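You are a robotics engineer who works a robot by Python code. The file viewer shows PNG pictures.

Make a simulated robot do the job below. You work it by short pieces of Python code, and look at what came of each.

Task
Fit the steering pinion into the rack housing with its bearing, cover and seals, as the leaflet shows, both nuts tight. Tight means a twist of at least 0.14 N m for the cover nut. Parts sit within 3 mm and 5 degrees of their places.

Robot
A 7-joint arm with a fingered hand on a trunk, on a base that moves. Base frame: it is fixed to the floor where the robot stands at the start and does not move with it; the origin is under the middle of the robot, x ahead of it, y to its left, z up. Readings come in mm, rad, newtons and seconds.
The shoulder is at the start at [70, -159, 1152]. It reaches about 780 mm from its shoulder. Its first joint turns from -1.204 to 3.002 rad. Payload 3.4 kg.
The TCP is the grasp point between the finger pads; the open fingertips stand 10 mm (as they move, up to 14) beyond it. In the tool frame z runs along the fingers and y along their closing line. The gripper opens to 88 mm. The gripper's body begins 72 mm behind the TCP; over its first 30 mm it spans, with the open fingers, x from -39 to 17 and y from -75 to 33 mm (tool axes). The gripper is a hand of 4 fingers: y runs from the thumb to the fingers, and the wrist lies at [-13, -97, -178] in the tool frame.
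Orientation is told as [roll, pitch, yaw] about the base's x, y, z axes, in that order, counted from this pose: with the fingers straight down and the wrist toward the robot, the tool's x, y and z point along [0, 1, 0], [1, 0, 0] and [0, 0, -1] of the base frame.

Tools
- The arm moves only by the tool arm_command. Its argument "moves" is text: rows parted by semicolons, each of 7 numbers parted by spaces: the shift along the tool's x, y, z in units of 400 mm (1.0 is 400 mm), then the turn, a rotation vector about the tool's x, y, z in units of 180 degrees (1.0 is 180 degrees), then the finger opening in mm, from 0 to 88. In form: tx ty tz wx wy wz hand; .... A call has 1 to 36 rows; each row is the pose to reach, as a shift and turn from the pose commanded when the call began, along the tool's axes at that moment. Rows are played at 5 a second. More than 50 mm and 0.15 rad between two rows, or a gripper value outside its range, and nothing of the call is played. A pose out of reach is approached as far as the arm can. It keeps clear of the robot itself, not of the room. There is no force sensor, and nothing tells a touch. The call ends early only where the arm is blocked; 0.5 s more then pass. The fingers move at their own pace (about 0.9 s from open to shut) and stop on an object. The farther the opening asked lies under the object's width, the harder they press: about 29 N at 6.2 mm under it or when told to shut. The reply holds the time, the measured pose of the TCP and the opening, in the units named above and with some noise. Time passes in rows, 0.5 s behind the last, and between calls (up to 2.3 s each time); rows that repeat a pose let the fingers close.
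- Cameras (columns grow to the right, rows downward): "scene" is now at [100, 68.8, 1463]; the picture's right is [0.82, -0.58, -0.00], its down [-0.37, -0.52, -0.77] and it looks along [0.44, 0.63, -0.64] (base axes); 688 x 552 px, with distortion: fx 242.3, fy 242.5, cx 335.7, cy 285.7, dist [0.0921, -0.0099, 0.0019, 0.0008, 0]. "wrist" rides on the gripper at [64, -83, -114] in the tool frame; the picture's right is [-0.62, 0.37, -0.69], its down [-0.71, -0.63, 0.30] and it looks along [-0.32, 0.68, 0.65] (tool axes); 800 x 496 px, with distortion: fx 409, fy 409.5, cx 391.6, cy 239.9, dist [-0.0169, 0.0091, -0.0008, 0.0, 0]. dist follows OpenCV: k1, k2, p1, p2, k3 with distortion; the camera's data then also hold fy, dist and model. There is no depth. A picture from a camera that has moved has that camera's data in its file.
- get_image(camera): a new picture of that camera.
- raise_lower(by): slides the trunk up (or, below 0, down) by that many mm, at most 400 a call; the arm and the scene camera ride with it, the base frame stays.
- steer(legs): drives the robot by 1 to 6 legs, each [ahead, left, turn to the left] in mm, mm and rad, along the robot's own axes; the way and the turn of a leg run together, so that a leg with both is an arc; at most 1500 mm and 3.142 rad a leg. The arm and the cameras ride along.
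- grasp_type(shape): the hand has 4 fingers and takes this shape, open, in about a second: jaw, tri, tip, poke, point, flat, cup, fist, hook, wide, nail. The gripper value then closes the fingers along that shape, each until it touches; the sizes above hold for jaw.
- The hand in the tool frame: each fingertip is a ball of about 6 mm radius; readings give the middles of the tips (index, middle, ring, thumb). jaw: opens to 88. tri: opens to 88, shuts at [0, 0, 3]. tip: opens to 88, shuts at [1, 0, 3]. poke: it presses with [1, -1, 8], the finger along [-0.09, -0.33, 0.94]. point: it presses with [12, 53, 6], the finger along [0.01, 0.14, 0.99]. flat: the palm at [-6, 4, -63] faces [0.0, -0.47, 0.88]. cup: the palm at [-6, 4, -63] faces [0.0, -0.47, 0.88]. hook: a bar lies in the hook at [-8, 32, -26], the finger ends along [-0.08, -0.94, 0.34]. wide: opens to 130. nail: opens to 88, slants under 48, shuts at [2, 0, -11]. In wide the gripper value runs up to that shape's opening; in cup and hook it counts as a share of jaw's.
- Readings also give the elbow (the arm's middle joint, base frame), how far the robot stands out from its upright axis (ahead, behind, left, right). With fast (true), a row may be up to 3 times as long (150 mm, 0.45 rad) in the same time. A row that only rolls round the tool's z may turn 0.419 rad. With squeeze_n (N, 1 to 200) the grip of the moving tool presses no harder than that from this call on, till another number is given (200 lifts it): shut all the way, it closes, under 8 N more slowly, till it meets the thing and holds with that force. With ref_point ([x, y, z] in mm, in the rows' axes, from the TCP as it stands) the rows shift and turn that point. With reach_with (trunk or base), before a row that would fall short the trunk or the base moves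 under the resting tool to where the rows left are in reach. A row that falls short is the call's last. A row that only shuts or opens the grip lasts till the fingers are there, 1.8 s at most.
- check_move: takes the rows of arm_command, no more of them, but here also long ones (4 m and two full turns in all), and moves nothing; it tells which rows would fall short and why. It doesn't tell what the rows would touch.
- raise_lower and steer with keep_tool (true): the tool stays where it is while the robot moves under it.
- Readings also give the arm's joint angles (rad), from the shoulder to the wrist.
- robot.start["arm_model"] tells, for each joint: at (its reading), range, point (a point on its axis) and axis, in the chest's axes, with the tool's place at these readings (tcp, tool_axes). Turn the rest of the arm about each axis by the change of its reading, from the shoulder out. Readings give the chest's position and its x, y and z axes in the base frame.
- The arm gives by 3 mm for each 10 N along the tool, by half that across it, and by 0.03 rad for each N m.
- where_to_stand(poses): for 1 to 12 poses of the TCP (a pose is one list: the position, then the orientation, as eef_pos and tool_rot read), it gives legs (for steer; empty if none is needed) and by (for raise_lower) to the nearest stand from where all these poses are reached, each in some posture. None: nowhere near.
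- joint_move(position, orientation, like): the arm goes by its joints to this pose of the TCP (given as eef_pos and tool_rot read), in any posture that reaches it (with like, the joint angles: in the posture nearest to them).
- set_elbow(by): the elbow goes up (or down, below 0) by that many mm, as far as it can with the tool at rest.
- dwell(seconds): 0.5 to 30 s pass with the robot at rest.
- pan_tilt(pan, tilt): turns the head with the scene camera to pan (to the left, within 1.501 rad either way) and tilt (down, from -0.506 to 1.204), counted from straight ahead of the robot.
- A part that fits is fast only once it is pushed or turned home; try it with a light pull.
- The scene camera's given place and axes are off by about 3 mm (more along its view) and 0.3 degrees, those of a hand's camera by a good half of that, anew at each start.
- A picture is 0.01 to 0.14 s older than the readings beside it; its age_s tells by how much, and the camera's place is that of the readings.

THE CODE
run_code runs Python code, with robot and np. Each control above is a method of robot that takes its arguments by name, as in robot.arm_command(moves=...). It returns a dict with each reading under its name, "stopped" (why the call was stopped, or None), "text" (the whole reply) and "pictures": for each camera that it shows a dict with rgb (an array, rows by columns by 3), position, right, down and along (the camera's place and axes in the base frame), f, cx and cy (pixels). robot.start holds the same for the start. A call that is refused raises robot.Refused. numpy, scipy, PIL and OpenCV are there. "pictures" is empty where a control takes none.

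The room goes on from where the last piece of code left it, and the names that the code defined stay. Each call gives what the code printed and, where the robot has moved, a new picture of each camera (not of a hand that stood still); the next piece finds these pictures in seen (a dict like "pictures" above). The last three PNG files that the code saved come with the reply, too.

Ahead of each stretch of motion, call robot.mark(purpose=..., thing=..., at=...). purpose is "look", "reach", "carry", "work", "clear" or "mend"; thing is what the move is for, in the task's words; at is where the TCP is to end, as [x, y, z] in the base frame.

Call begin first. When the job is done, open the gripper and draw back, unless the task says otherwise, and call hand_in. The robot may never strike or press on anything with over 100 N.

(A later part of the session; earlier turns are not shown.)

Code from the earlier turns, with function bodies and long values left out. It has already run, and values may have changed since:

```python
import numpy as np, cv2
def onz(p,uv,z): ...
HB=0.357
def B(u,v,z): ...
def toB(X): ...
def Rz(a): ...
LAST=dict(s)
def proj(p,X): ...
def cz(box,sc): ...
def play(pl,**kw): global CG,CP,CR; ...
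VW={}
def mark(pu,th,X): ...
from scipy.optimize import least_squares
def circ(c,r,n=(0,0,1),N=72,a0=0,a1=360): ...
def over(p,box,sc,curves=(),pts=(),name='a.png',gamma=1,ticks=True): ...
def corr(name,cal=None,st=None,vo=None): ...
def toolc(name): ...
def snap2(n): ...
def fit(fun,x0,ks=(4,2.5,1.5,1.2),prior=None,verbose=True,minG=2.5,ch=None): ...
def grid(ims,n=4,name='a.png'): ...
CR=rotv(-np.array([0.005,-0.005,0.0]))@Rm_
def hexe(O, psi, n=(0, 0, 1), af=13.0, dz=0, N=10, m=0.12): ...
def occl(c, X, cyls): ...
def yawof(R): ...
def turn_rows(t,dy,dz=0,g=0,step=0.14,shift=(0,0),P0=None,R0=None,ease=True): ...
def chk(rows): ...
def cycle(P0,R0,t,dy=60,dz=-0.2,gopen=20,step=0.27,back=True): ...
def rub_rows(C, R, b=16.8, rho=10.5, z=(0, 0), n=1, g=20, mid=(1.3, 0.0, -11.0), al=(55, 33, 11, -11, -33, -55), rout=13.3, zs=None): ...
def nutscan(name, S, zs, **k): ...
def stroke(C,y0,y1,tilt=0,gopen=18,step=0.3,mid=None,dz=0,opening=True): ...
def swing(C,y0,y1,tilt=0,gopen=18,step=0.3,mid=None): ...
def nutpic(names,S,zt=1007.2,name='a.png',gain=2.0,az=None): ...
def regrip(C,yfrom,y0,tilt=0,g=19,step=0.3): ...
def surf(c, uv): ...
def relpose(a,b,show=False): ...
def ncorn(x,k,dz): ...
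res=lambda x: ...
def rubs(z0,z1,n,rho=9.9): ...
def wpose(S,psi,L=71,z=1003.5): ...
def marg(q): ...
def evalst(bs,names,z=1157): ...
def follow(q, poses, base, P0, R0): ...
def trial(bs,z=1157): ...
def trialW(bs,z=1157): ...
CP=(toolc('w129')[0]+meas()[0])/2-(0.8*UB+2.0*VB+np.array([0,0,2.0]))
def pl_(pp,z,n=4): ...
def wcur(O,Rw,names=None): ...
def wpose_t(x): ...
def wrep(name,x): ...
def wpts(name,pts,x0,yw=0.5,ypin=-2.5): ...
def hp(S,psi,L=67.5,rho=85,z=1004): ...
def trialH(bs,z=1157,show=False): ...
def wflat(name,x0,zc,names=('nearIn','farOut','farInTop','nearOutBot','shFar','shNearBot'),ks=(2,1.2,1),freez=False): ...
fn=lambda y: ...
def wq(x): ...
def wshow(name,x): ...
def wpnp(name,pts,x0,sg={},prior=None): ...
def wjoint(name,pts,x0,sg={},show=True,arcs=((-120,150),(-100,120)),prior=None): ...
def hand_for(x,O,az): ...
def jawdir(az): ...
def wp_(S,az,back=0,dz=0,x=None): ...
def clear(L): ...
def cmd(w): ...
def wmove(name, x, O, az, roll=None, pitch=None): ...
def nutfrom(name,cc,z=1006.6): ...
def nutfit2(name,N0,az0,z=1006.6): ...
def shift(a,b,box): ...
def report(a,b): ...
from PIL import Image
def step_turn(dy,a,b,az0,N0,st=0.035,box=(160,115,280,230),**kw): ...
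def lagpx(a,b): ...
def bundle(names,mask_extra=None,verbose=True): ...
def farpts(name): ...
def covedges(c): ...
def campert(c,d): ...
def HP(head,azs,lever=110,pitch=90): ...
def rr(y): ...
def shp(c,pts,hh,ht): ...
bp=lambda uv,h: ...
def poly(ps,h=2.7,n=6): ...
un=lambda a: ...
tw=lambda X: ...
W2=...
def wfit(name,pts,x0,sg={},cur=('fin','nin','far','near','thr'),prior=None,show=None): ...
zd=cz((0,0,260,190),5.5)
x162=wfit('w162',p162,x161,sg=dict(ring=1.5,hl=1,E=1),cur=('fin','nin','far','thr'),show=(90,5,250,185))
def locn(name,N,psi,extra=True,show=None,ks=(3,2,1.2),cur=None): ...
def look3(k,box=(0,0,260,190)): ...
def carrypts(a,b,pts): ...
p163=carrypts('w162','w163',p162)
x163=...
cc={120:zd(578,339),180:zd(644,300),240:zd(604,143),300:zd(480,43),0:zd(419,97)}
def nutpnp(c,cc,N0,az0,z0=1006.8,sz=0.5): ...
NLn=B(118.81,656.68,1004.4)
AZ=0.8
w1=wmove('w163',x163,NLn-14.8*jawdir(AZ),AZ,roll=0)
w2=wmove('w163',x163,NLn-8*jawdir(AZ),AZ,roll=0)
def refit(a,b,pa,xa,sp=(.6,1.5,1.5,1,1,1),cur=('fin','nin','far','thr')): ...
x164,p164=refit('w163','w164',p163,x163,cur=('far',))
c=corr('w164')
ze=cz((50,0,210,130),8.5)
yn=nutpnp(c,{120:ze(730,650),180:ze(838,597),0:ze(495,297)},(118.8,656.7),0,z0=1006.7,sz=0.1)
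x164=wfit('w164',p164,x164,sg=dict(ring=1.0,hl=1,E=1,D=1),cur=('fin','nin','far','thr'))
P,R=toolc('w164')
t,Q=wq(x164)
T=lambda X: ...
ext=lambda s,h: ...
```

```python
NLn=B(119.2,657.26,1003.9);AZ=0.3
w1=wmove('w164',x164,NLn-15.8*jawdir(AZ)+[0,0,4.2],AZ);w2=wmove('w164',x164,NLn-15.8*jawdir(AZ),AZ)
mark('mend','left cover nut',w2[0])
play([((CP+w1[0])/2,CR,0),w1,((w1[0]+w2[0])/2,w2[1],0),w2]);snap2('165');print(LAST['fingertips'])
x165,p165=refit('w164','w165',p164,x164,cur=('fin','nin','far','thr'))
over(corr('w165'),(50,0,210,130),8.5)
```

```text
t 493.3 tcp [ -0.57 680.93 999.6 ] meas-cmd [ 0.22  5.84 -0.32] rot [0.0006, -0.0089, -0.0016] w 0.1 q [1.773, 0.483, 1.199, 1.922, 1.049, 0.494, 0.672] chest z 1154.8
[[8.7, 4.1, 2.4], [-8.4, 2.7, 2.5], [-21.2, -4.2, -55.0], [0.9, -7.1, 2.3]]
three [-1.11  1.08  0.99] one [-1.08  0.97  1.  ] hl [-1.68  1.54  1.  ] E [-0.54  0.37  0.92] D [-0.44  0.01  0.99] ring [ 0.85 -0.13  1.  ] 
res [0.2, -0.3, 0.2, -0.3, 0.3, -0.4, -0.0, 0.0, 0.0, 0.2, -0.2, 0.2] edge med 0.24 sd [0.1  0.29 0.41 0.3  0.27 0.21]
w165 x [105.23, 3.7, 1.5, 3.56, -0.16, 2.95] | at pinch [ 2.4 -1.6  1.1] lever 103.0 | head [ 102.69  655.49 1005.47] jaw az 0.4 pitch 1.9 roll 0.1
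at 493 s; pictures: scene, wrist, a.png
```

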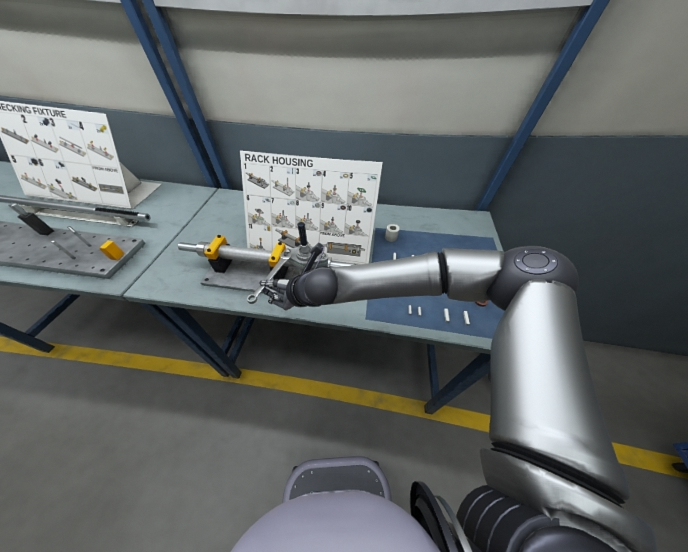

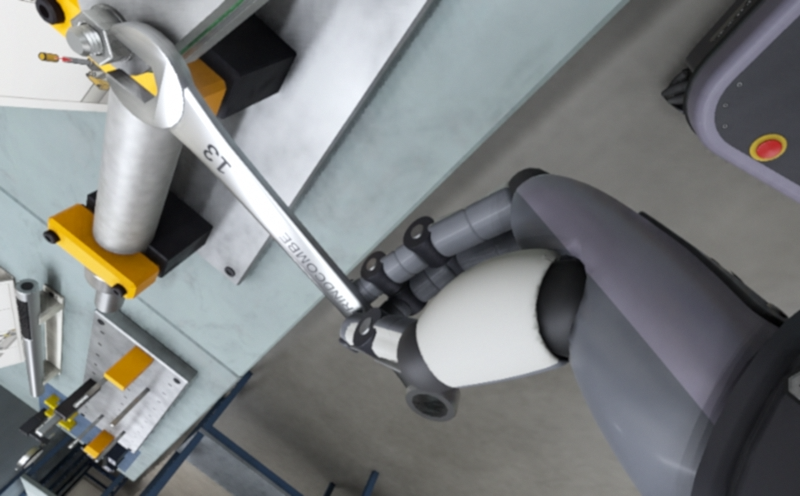

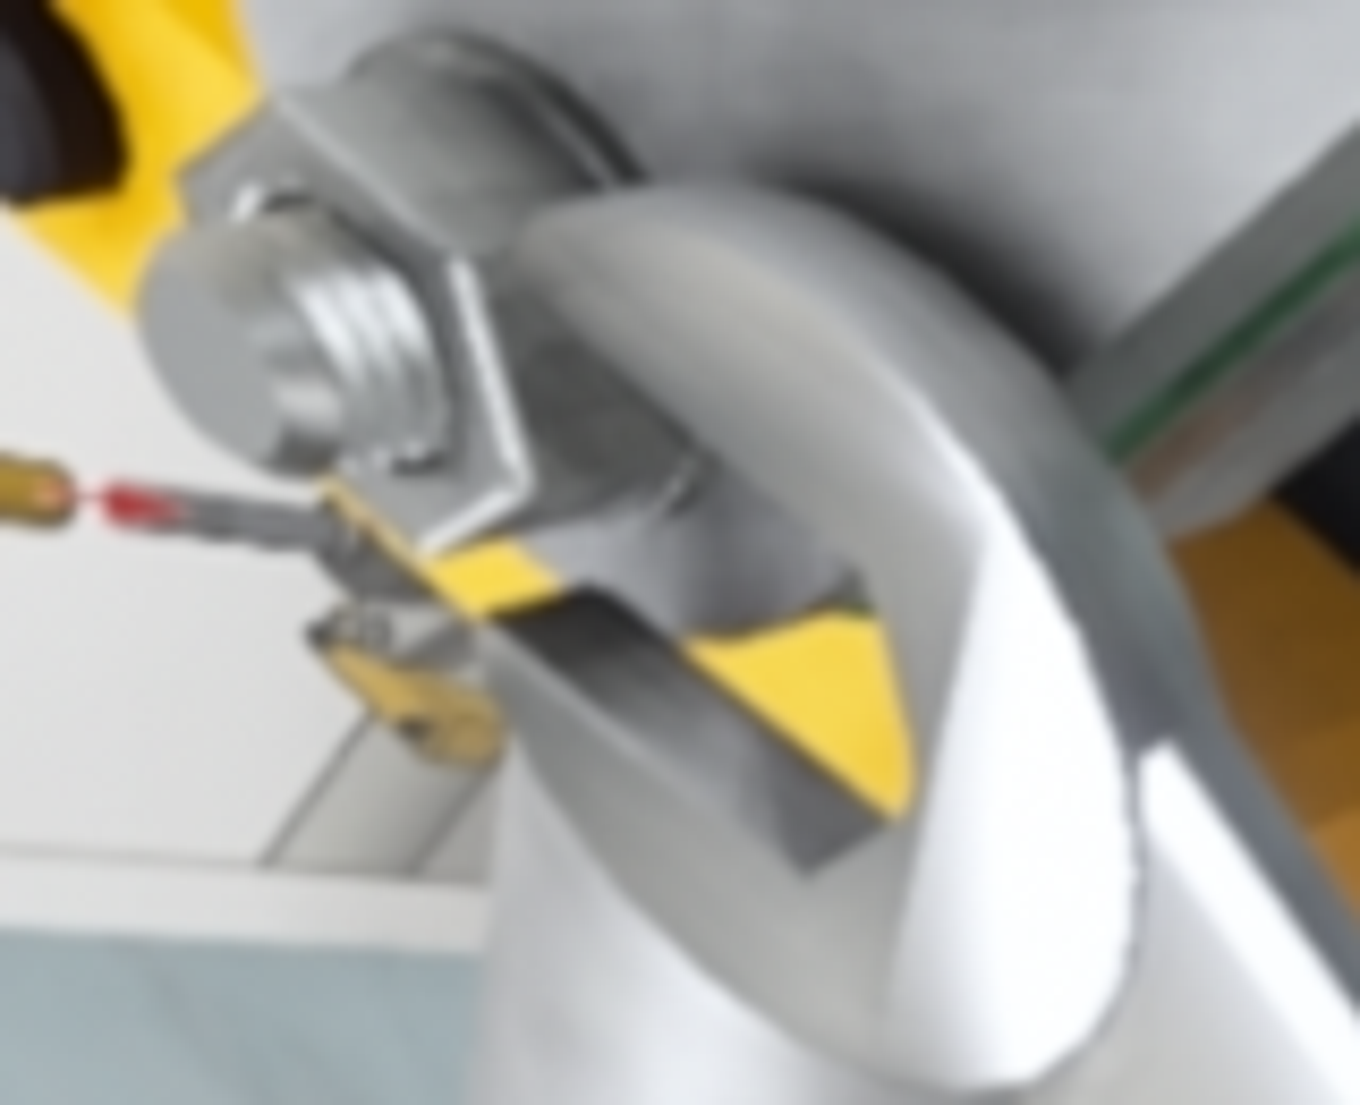

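```python
c=corr('w165')
yn=nutpnp(c,{120:ze(420,556),180:ze(530,492),240:ze(463,252),300:ze(275,95),0:ze(177,183)},(118.8,656.7),0,z0=1006.7,sz=0.1)
P,R=toolc('w165');t,Q=wq(x165);T=lambda X:P+(np.atleast_2d(X)@Q.T+t)@R.T
print('head',toB(T([0,0,0])[0]),'nut in jaw frame',Q.T@(R.T@(B(*yn[:3])-P)-t))
over(c,(50,0,210,130),8.5,[T(np.array([[a,s*6.6,2.7] for a in np.arange(-4,25,0.7)])) for s in (1,-1)]+[np.vstack(hexe(B(*yn[:3]),yn[3]+30,af=12.8,m=0))])
```

```text
nut [ 120.11  657.74 1006.7    -1.29    7.42] res [ 0.5  0.3 -0.2 -0.4 -0.4  0.5  0.2 -0.  -0.1 -0.4  0.   0.1]
head [ 102.69  655.49 1005.47] nut in jaw frame [17.47  2.12  0.71]
at 493 s; pictures: a.png
```

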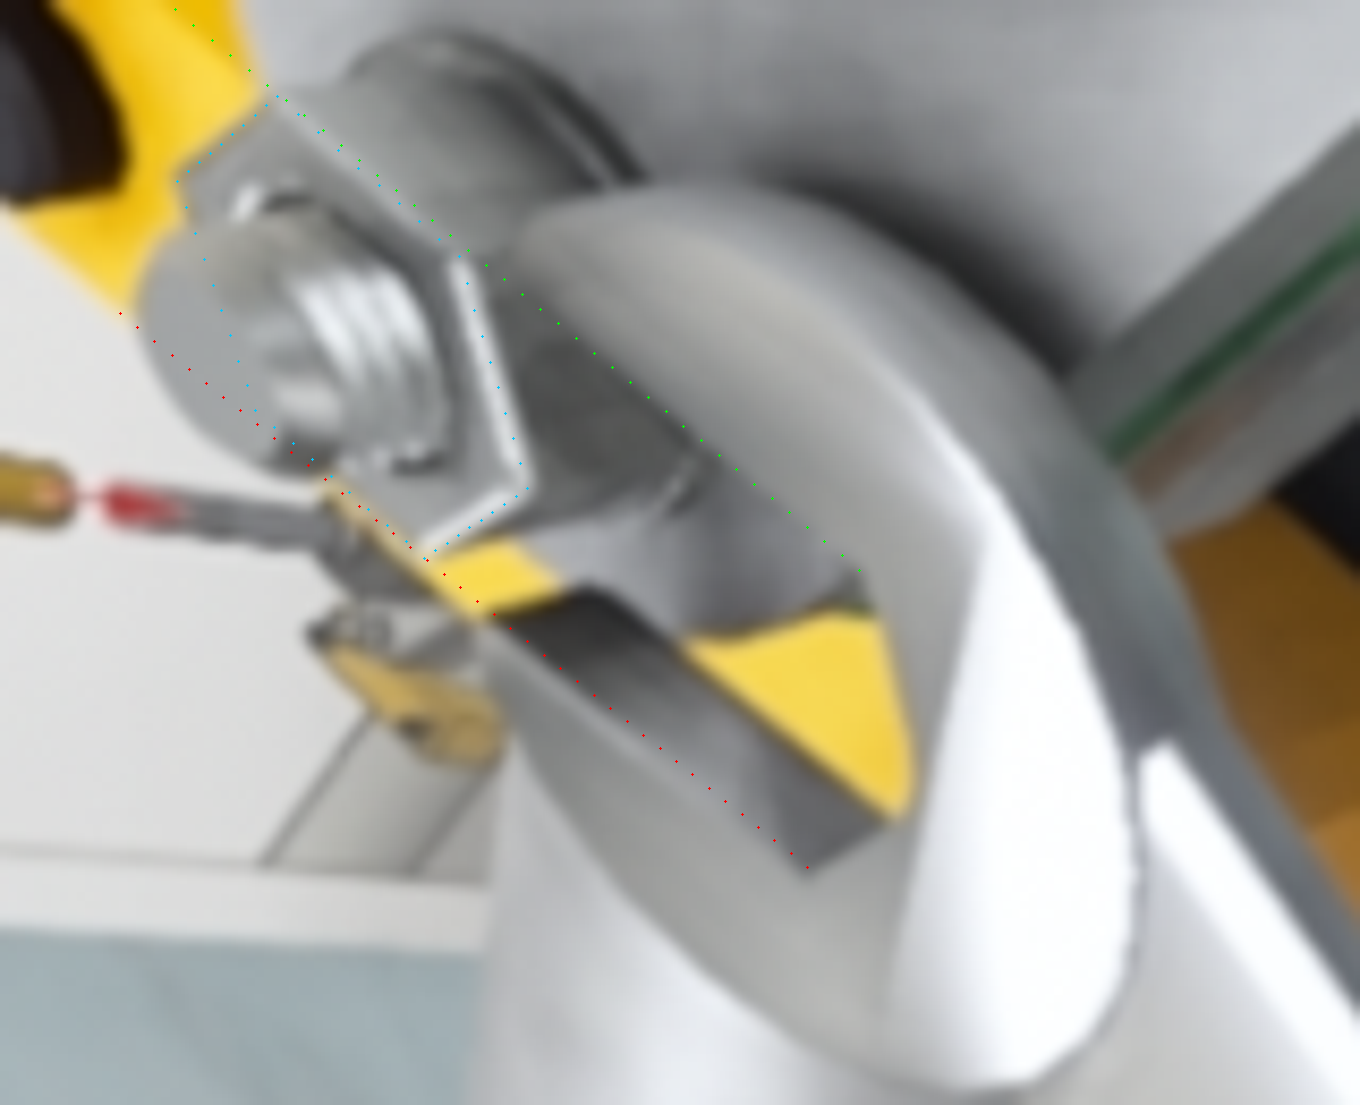

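```python
NLn=B(119.5,656.9,1004.4);AZ=0.0
w1=wmove('w165',x165,NLn-15.5*jawdir(AZ),AZ);w2=wmove('w165',x165,NLn-7*jawdir(AZ),AZ)
mark('work','left cover nut',w2[0])
play([w1]+[(w1[0]+(w2[0]-w1[0])*s,w2[1],0) for s in (0.25,0.62,1)]);snap2('166');print(LAST['fingertips'])
x166,p166=refit('w165','w166',p165,x165,cur=('fin','nin','far','thr'))
over(corr('w166'),(50,0,210,130),8.5)
```

```text
t 494.4 tcp [  8.89 683.7  999.7 ] meas-cmd [-0.27  6.46  0.85] rot [0.0017, -0.0072, 0.0075] w 0.1 q [1.782, 0.466, 1.185, 1.878, 1.094, 0.468, 0.63] chest z 1154.8
[[6.7, 2.0, 3.3], [-7.9, 3.1, 2.1], [-21.2, -4.2, -55.0], [0.1, -5.1, 1.4]]
three [ 3.97 -2.81  0.99] one [ 3.9  -2.66  0.99] hl [ 5.5  -4.09  0.99] E [ 2.94 -0.62  0.92] D [ 1.55 -0.3   0.98] ring [-1.69  0.23  0.99] 
res [-0.1, 0.0, -0.2, 0.2, -0.0, 0.2, -0.1, -0.3, 0.1, -0.1, 0.3, 0.0] edge med 0.31 sd [0.1  0.31 0.44 0.33 0.27 0.21]
w166 x [105.02, 4.14, -1.07, 3.85, 1.11, 3.07] | at pinch [ 2.4 -1.4  0.7] lever 102.8 | head [ 110.94  656.27 1004.09] jaw az -0.7 pitch 1.7 roll -0.4
at 494 s; pictures: scene, wrist, a.png
```

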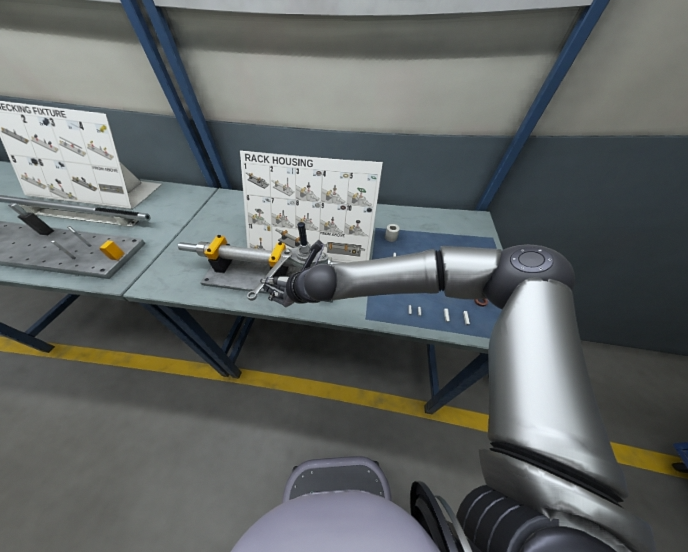

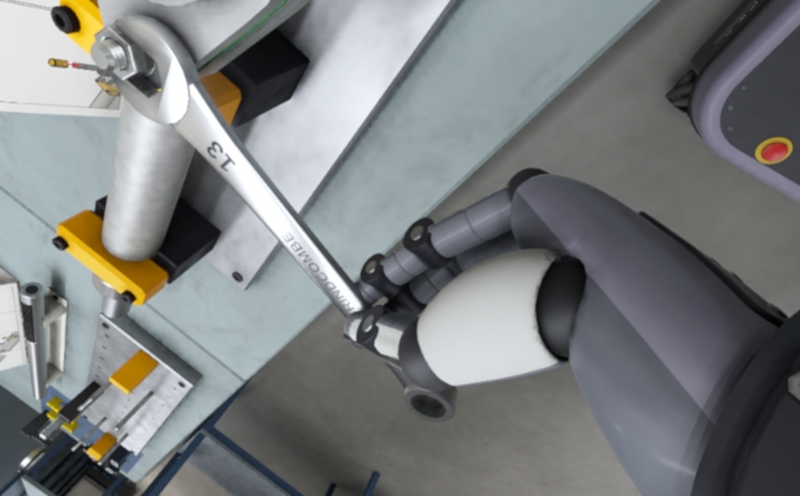

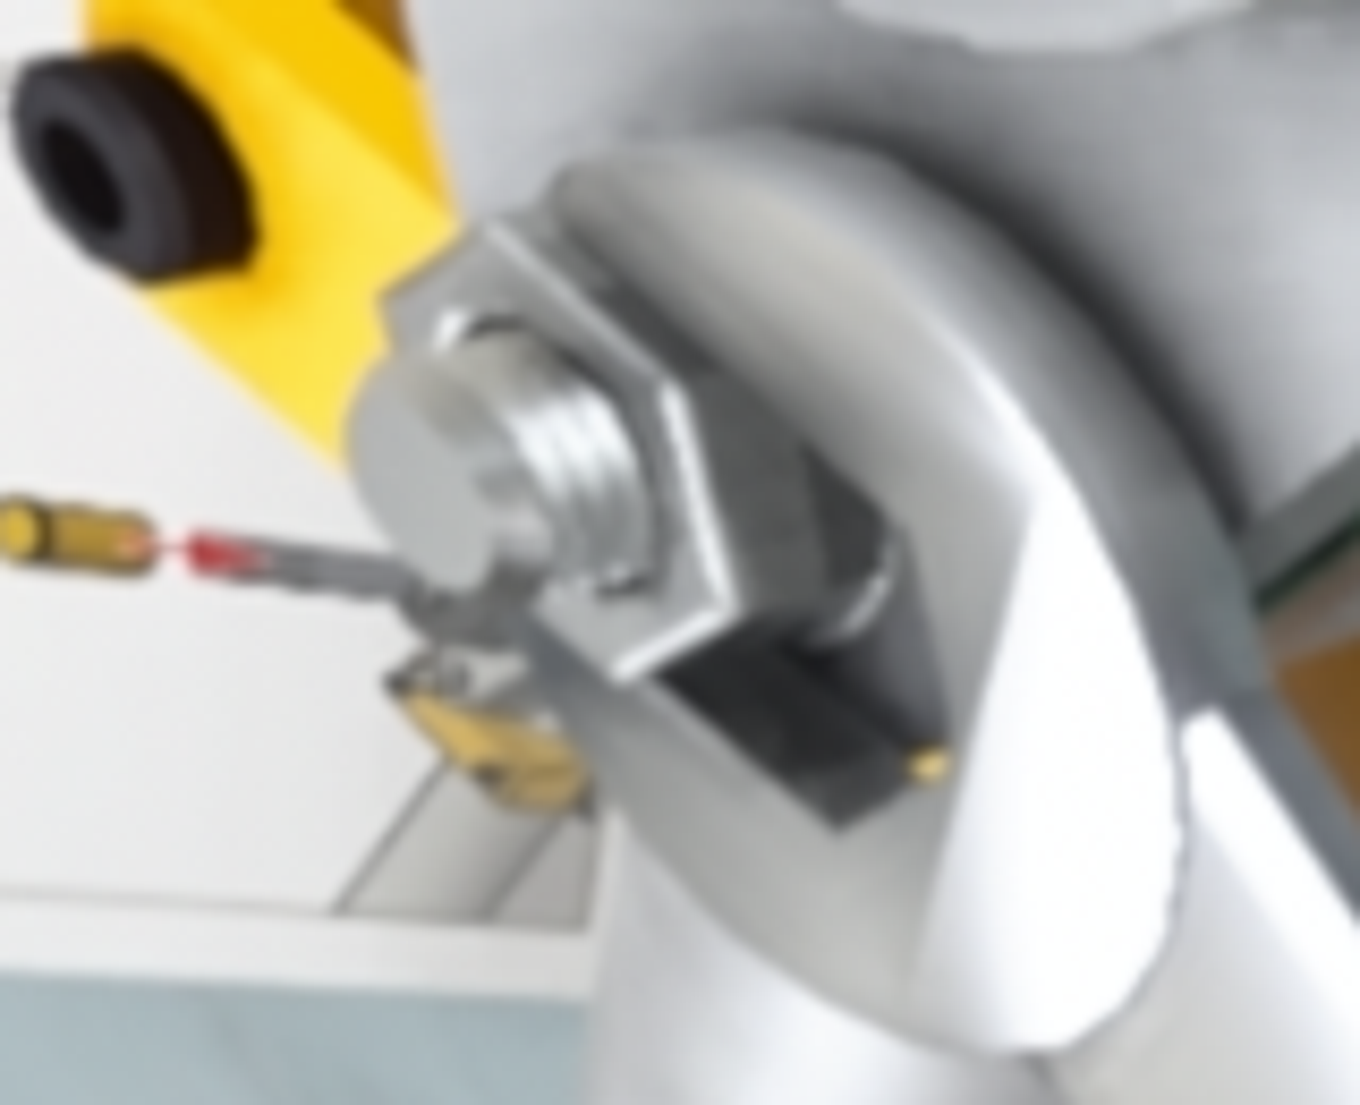

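```python
c=corr('w166')
P,R=toolc('w166');t,Q=wq(x166);Hd=P+R@t
for zz in (1006.7,1008.0):
    yn=nutpnp(c,{120:ze(617,680),180:ze(735,607),240:ze(672,385),300:ze(490,222),0:ze(380,302)},(118.8,656.7),0,z0=zz,sz=0.1)
    print('nut in jaw frame',Q.T@(R.T@(B(*yn[:3])-P)-t))
```

```text
nut [ 119.73  657.87 1006.7    -1.47    7.36] res [ 0.4 -0.3 -0.4  0.7 -0.1 -0.2 -0.1 -0.1  0.1 -0.  -0.  -0.1]
nut in jaw frame [8.85 1.72 2.33]
nut [ 118.49  656.5  1008.     -1.46    7.28] res [ 0.4 -0.2 -0.3  0.7 -0.1 -0.2 -0.1 -0.2  0.  -0.1 -0.  -0.5]
nut in jaw frame [7.67 0.33 3.67]
at 494 s; pictures: none, as the robot has not moved
```

```python
d=7.2*jawdir(-1.5)+[0,0,0.4]
mark('work','left cover nut',CP+d)
play([(CP+d*s,CR,0) for s in (0.35,0.75,1)]);snap2('167');print(LAST['fingertips'])
x167,p167=refit('w166','w167',p166,x166,cur=('fin','nin','far','thr'))
over(corr('w167'),(70,10,230,140),8.5)
```

```text
t 495.6 tcp [ 16.66 683.36 998.3 ] meas-cmd [ 0.31  6.31 -0.95] rot [-0.0, -0.0085, 0.0074] w 0.1 q [1.791, 0.459, 1.171, 1.85, 1.136, 0.447, 0.59] chest z 1154.8
[[6.7, 2.0, 3.3], [-7.9, 3.1, 2.1], [-21.2, -4.2, -55.0], [-1.5, -3.2, 1.1]]
three [0.35 1.08 0.97] one [0.44 1.04 0.95] hl [0.62 1.13 0.98] E [1.63 0.39 0.76] D [ 1.41 -0.06  0.9 ] ring [ 2.99 -3.08  0.97] 
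res [0.0, 0.4, 0.1, 0.2, -0.4, 0.5, -0.2, -0.2, 0.1, -0.4, -0.0, 0.1] edge med 0.28 sd [0.1  0.36 0.49 0.48 0.28 0.23]
w167 x [104.73, 4.0, -0.07, 4.41, 0.52, 2.43] | at pinch [ 2.4 -0.4  0.7] lever 102.4 | head [ 118.64  657.16 1004.31] jaw az -0.2 pitch 2.5 roll -0.8
at 496 s; pictures: scene, wrist, a.png
```

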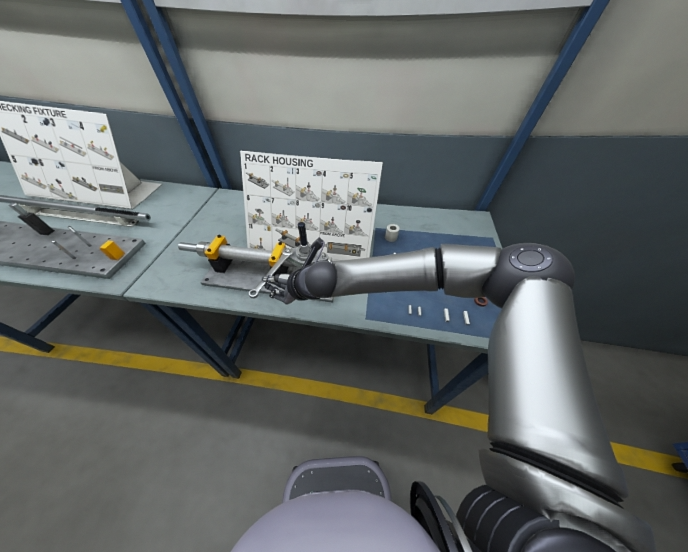

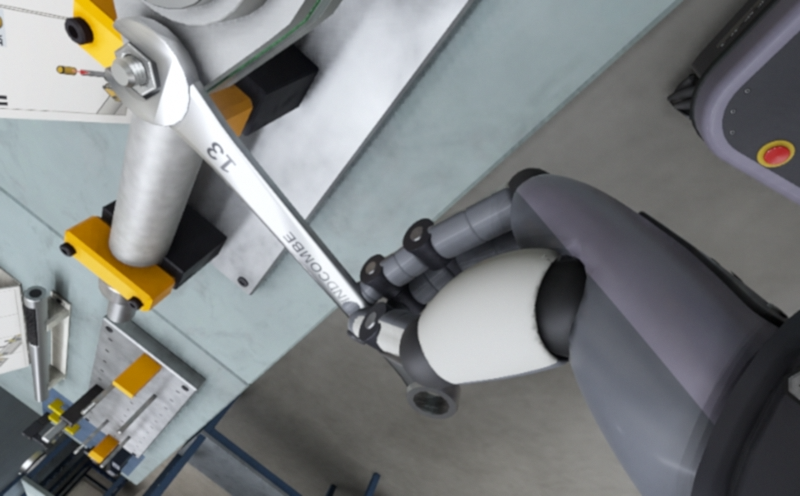

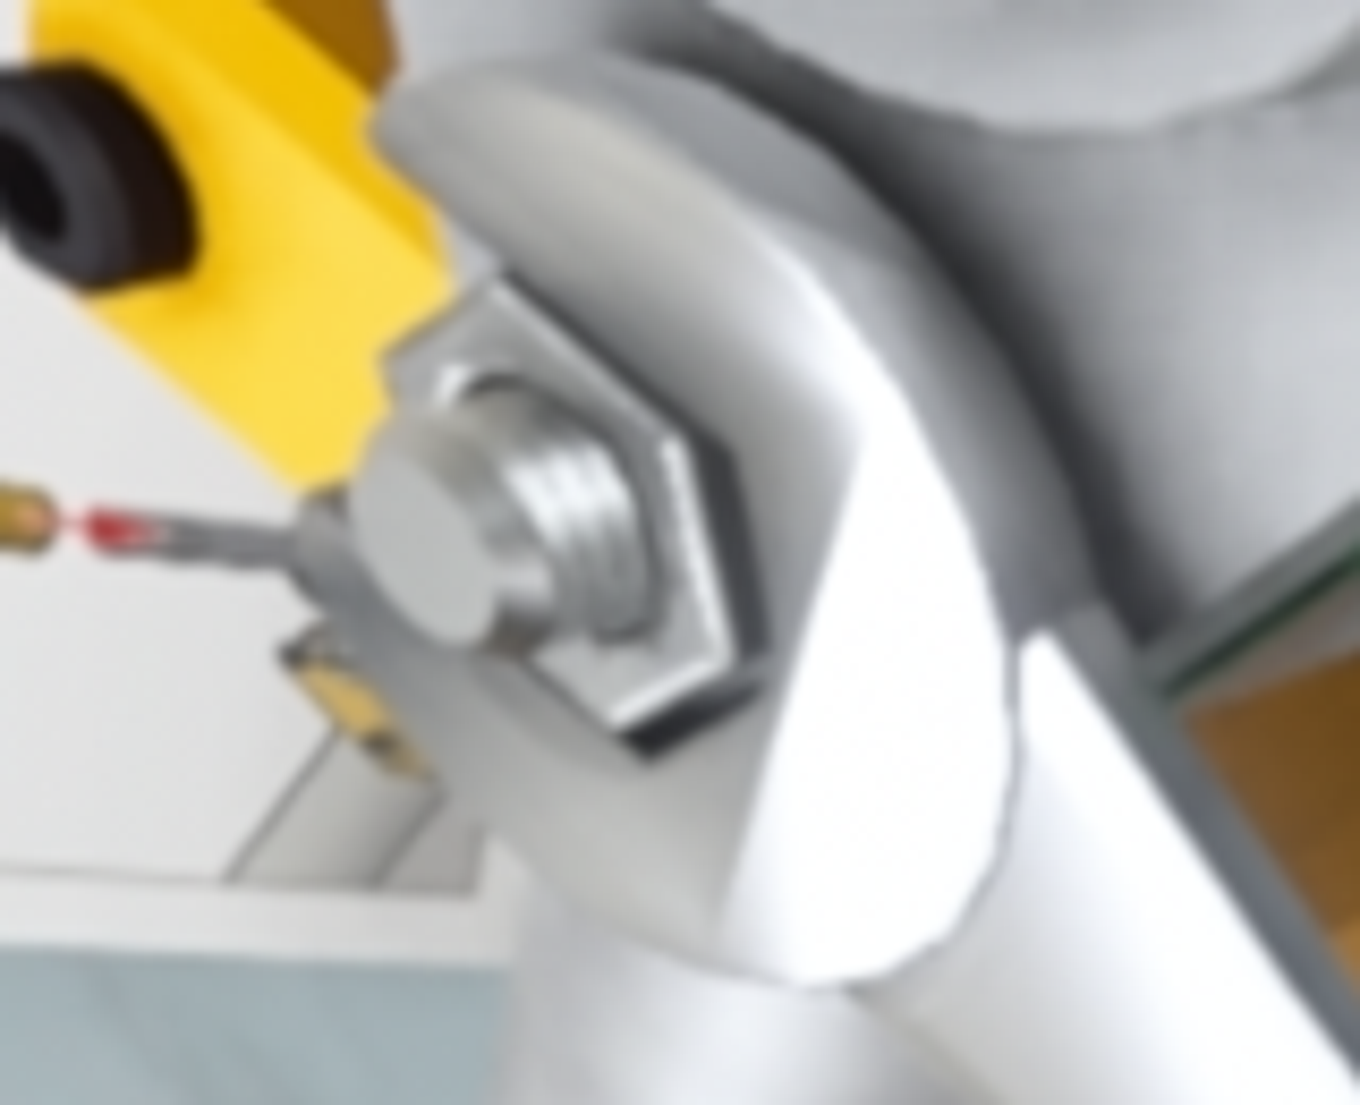

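```python
grid([over(corr(k),(320,245,440,375),4.2,name=None,gamma=0.6) for k in ('w161a','w162','w165','w166','w167','w138')],3)
grid([np.array(Image.fromarray(VW[k]['rgb'][272:312,242:302]).resize((720,480),Image.BICUBIC)) for k in ('s162','s165','s166','s167')],2,name='b.png')
print(LAST['text'])
```

```text
t: 495.6
eef_pos: [288.6, 707.6, 998.3]
tool_rot: [0.928, 1.466, -0.538]
gripper_width: 0.1
shape: tri
fingertips: [[6.7, 2.0, 3.3], [-7.9, 3.1, 2.1], [-21.2, -4.2, -55.0], [-1.5, -3.2, 1.1]]
joint angles: [1.791, 0.459, 1.171, 1.85, 1.136, 0.447, 0.59]
elbow: [347.7, 265.5, 1199.3]
joints allow a turn about the tool's z of: [3.665, -4.712]
trunk travel left (down, up): [-779.0, 61.0]
robot x, y, heading: [-65.7, 304.8, 0.57]
stands out: [536.0, 252.0, 266.0, 326.0]
chest position: [-67.7, 303.7, 1154.8]
chest axes: [[0.8405, 0.5418, -0.0004], [-0.5418, 0.8405, 0.0005], [0.0006, -0.0002, 1.0]]
head pan, tilt: [-0.049, 0.901]
at 496 s; pictures: a.png, b.png
```

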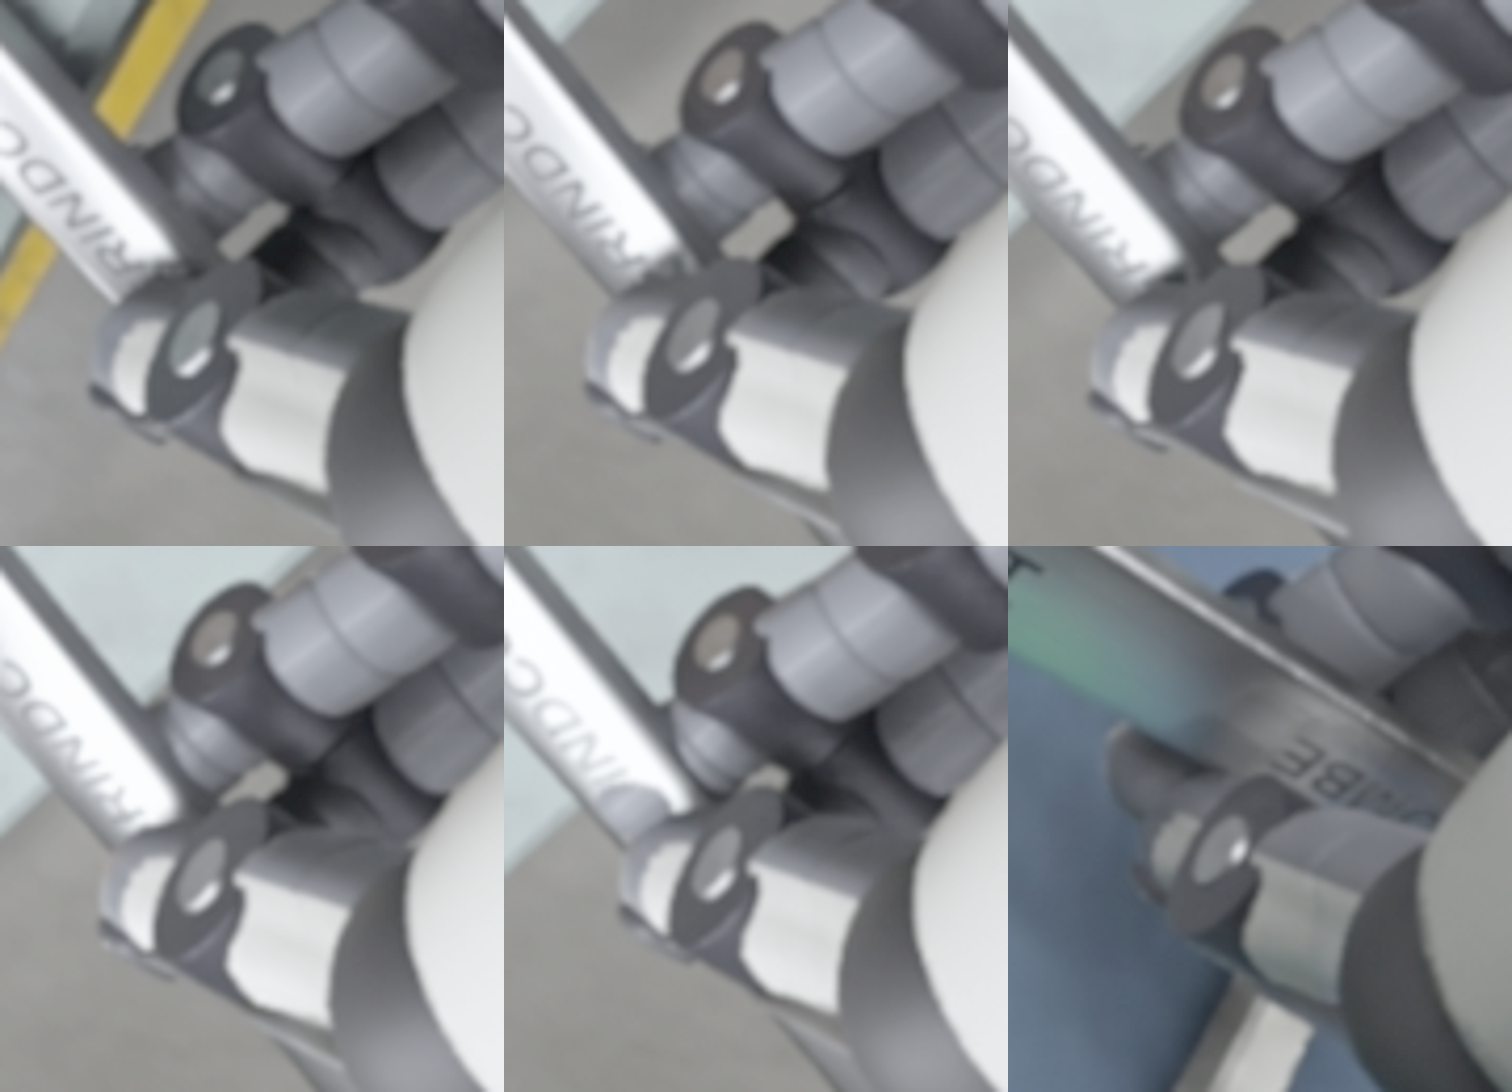

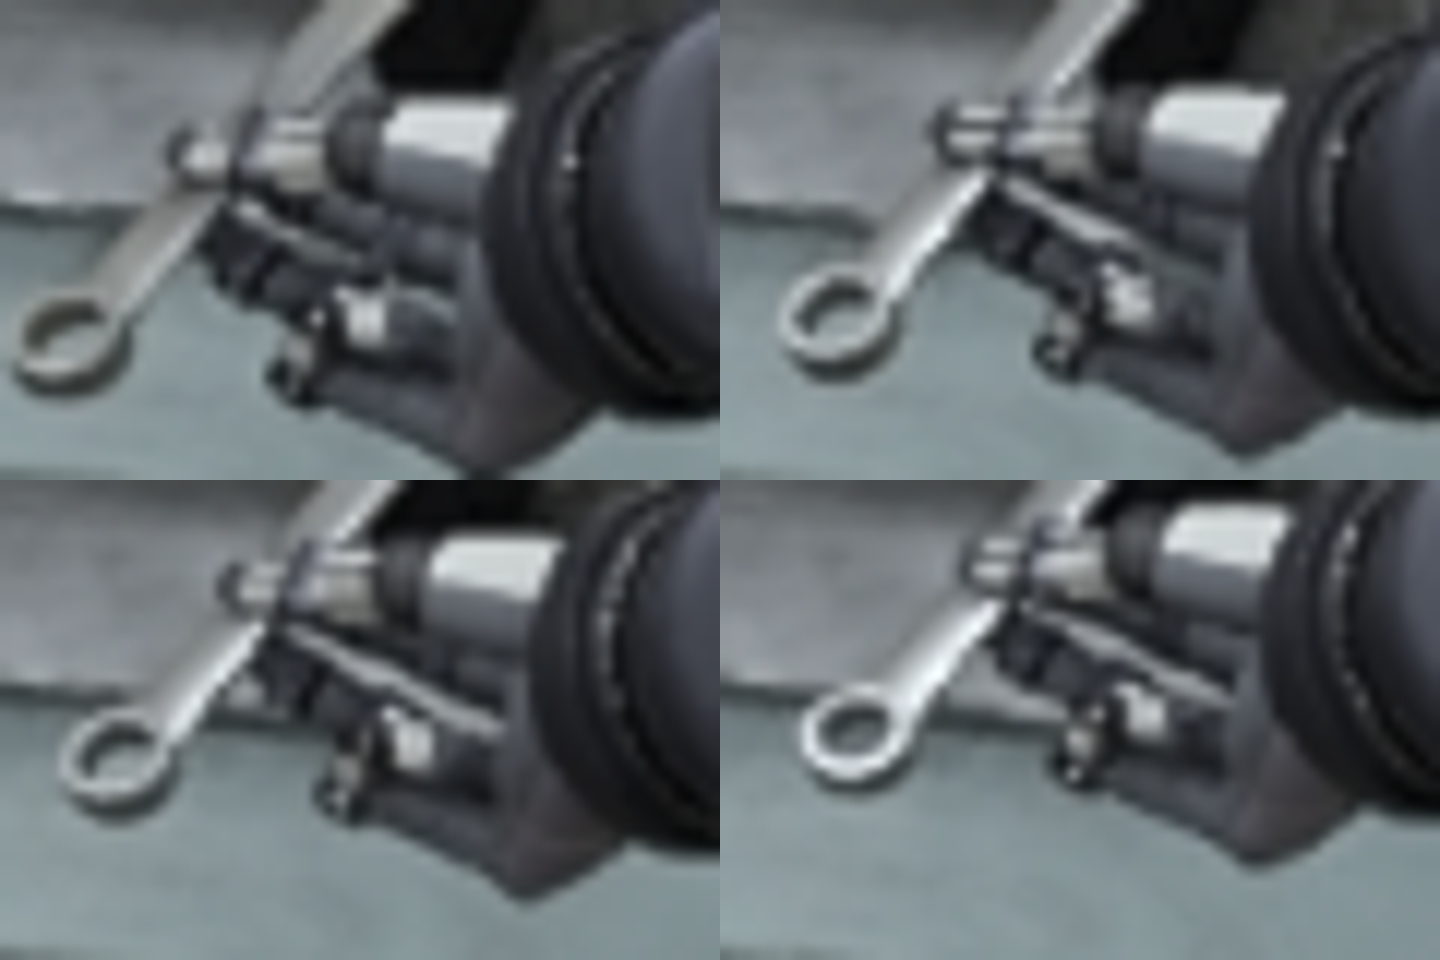

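```python
d=0.9*jawdir(-1.5)+[0,0,1.0]
mark('work','left cover nut',CP+d)
play([(CP+d*s,CR,0) for s in (0.5,1,1)],squeeze_n=10);snap2('168');print(LAST['fingertips'])
x168,p168=refit('w167','w168',p167,x167,cur=('fin','nin','far','thr'))
def tips2(a,b): grid([over(corr(k),(320,245,440,375),5.4,name=None,gamma=0.6) for k in (a,b)]+[over(corr(k),(90,5,210,135),5.4,name=None) for k in (a,b)],2)
tips2('w167','w168')
```

```text
t 496.8 tcp [ 16.08 682.94 998.9 ] meas-cmd [-1.18  5.91 -1.35] rot [0.0017, -0.0084, 0.0055] w 0.1 q [1.794, 0.459, 1.169, 1.85, 1.143, 0.445, 0.585] chest z 1154.4
[[6.7, 2.0, 3.3], [-7.9, 1.1, 1.8], [-20.6, -2.7, -56.3], [-1.2, -5.3, 2.3]]
three [1.85 0.06 0.98] one [1.61 0.18 0.98] hl [3.14 0.17 1.  ] E [-0.13  1.19  0.95] D [-0.7   1.74  0.96] ring [-3.07  4.6   0.98] 
res [-0.0, 0.1, -0.0, 0.1, 0.2, -0.1, 0.1, 0.0, -0.1, 0.0, 0.1, -0.5] edge med 0.38 sd [0.09 0.3  0.41 0.36 0.26 0.24]
w168 x [104.33, 4.76, -0.48, 5.13, 1.17, 3.22] | at pinch [ 2.4 -1.1  1.4] lever 102.1 | head [ 118.35  657.89 1004.54] jaw az -0.7 pitch 1.6 roll -1.7
at 497 s; pictures: scene, wrist, a.png
```

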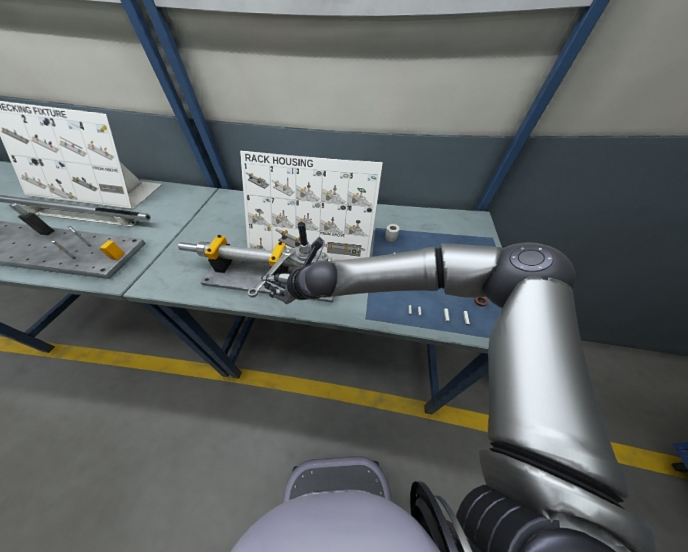

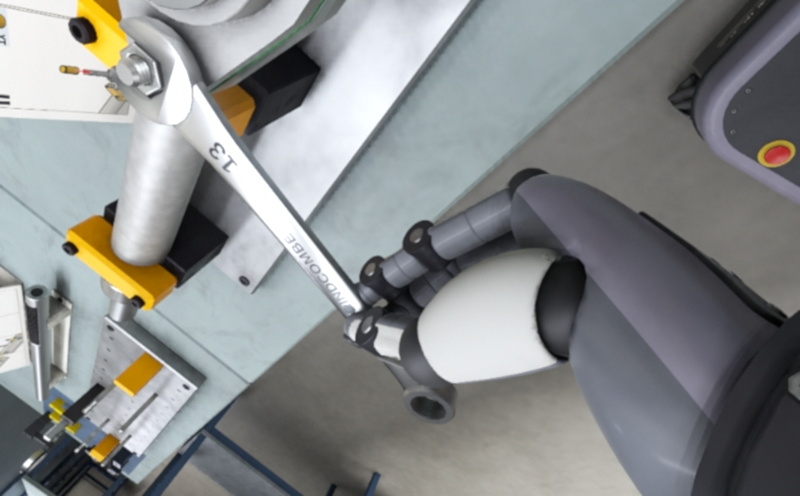

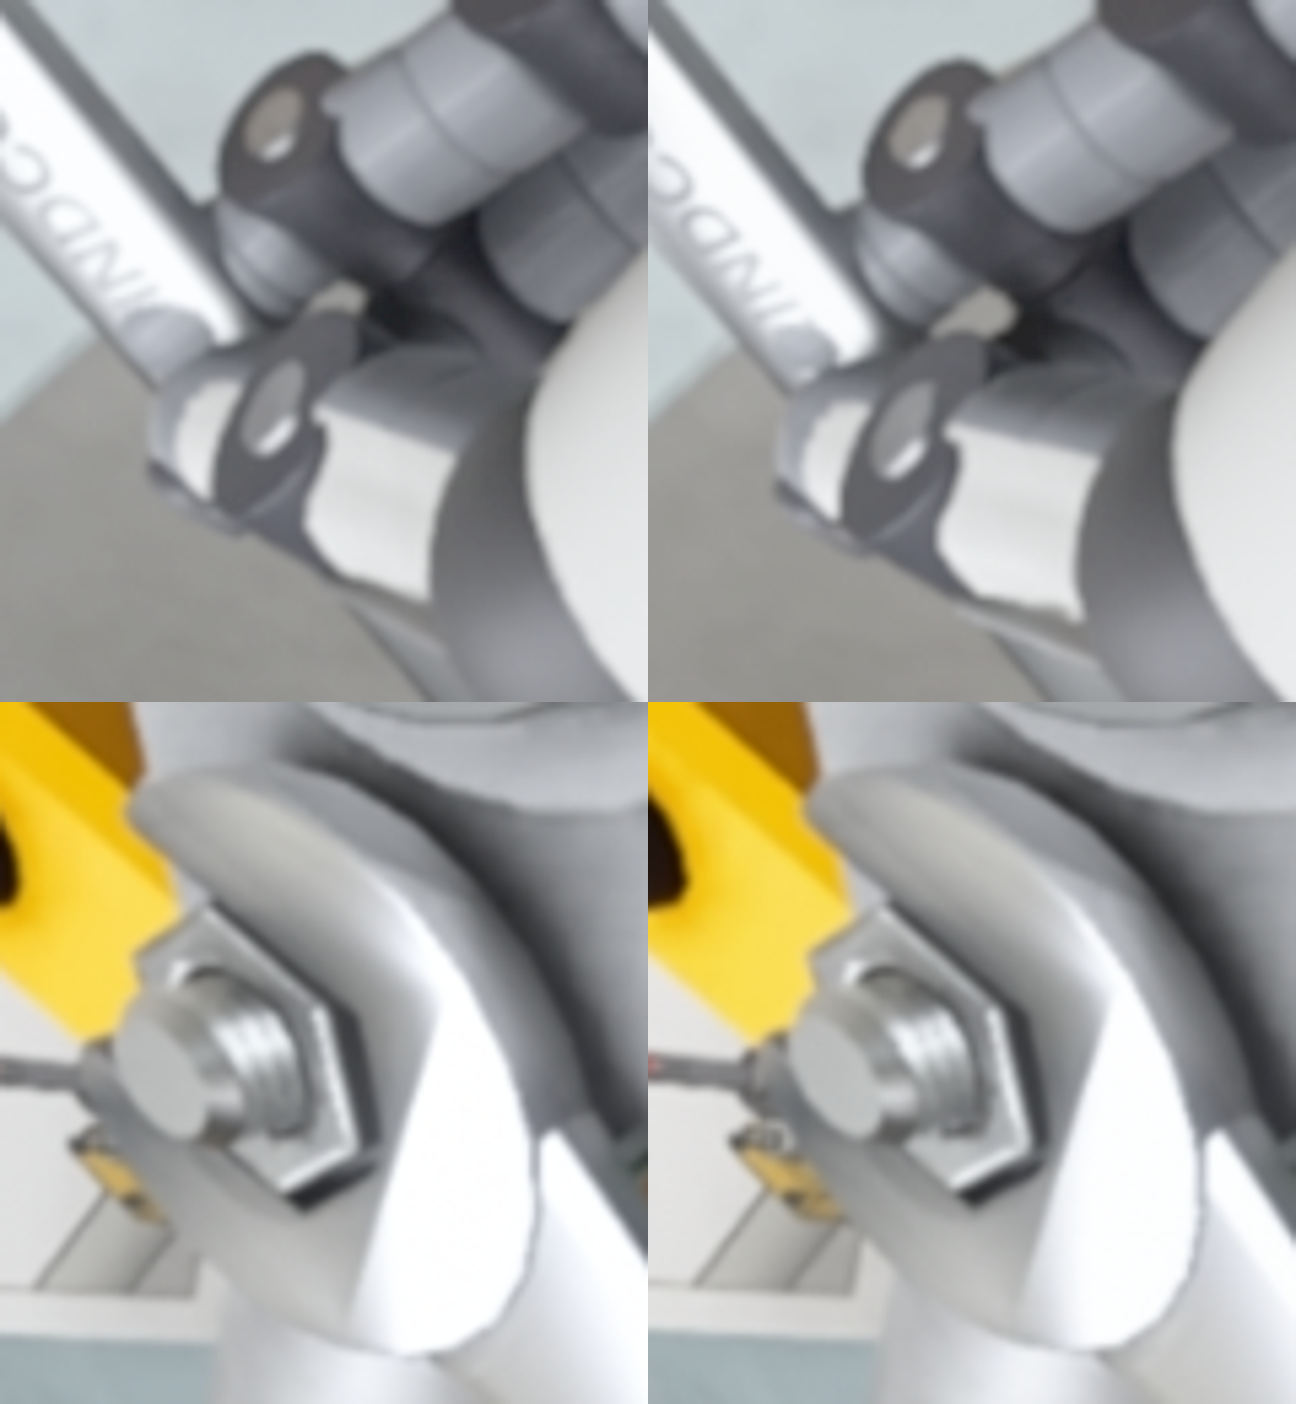

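```python
def hexfit(name,N0,az0,z0=1007.3):
    c=corr(name)
    def f(y):
        E=hexe(B(y[0],y[1],z0),y[2]+30,af=12.75,N=12);out=[]
        for e in E:
            m=~occl(c,e,[(y[0],y[1],4.6,1000,1013.5)])
            out.append((c,e,0) if m.all() else None)
        return [o__ for o__,k__ in zip([(c,e,0) for e in E],KEEP) if k__]
    E=hexe(B(N0[0],N0[1],z0),az0+30,af=12.75,N=12);KEEP=[(~occl(c,e,[(N0[0],N0[1],4.4,1000,1013.3)])).mean()>0.9 for e in E]
    y=fit(f,[N0[0],N0[1],az0],ks=(2,1.2,1),minG=2,verbose=False);return y,[q[1] for q in f(y)]
def nutrel(name,x,daz=0):
    P,R=toolc(name);t,Q=wq(x);H=P+R@t;Rw=Rz(-HB)@R@Q;az=np.degrees(np.arctan2(Rw[1,0],Rw[0,0]))
    y,cs=hexfit(name,toB(H)[:2],az-1+daz,z0=H[2]+3.3);print('nut',y.round(2),'jaw az %.2f'%az,'hand az %.2f'%np.degrees(np.arctan2(*((Rz(-HB)@R)[[1,0],0]))));return y,cs
y,cs=nutrel('w168',x168)
TN=x168[:3]+np.array([0.3,0,0])
def wturn(dy,a,b,pa,xa,st=0.04,**kw):
    rows=turn_rows(TN,dy,step=st);mark('work',THING,rows[-1][0]);play(rows,**kw);snap2(b);print(LAST['fingertips'])
    x,p=refit('w'+a,'w'+b,pa,xa,cur=('fin','nin','far','thr'));y,cs=nutrel('w'+b,x)
    Pa,Ra=toolc('w'+a);Pb,Rb=toolc('w'+b);cp=VW['w'+b]['CP']-VW['w'+a]['CP'];tg=un(cp*[1,1,0])
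    print('cmd travel %.2f real %.2f'%(cp@tg,(Pb-Pa)@tg),'stud px',shift('w'+a,'w'+b,(114,52,148,88)))
    grid([over(corr(k),(320,245,440,375),5.4,name=None,gamma=0.6) for k in ('w'+a,'w'+b)]+[over(corr('w'+a),(90,5,210,135),5.4,name=None),over(corr('w'+b),(90,5,210,135),5.4,cs,name=None)],2)
    return x,p
THING='left cover nut'
x169,p169=wturn(-8,'168','169',p168,x168)
```

```text
nut [118.21 658.18  -1.17] jaw az -0.73 hand az -14.33
t 498.3 tcp [  20.77  698.38 1001.  ] meas-cmd [-1.28  7.55  0.75] rot [0.0015, -0.0081, 0.0041] w 0.1 q [1.726, 0.398, 1.253, 1.841, 0.927, 0.613, 0.864] chest z 1154.4
[[6.7, 2.0, 3.3], [-6.0, 0.7, 3.8], [-20.6, -2.7, -56.3], [-0.2, -4.3, 1.0]]
three [-0.93 -1.15  0.84] one [-0.9  -0.83  0.9 ] hl [-1.22 -1.14  0.99] E [7.79 9.05 0.76] D [-0.33 -0.4   0.54] ring [0.4  0.2  0.94] 
res [0.3, 0.3, 0.3, 0.0, 0.1, -0.0, -4.0, -4.8, -0.0, -0.1] edge med 0.27 sd [0.12 0.34 0.47 0.36 0.25 0.21]
w169 x [104.59, 4.52, -0.9, 4.7, 1.14, 3.21] | at pinch [ 2.4 -1.3  0.9] lever 102.4 | head [ 117.2   656.37 1004.28] jaw az -9.0 pitch 1.5 roll -1.4
nut [117.11 656.62 -10.05] jaw az -9.04 hand az -22.67
cmd travel 14.61 real 13.76 stud px [-0.81 -1.4   0.89]
at 498 s; pictures: scene, wrist, a.png
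```

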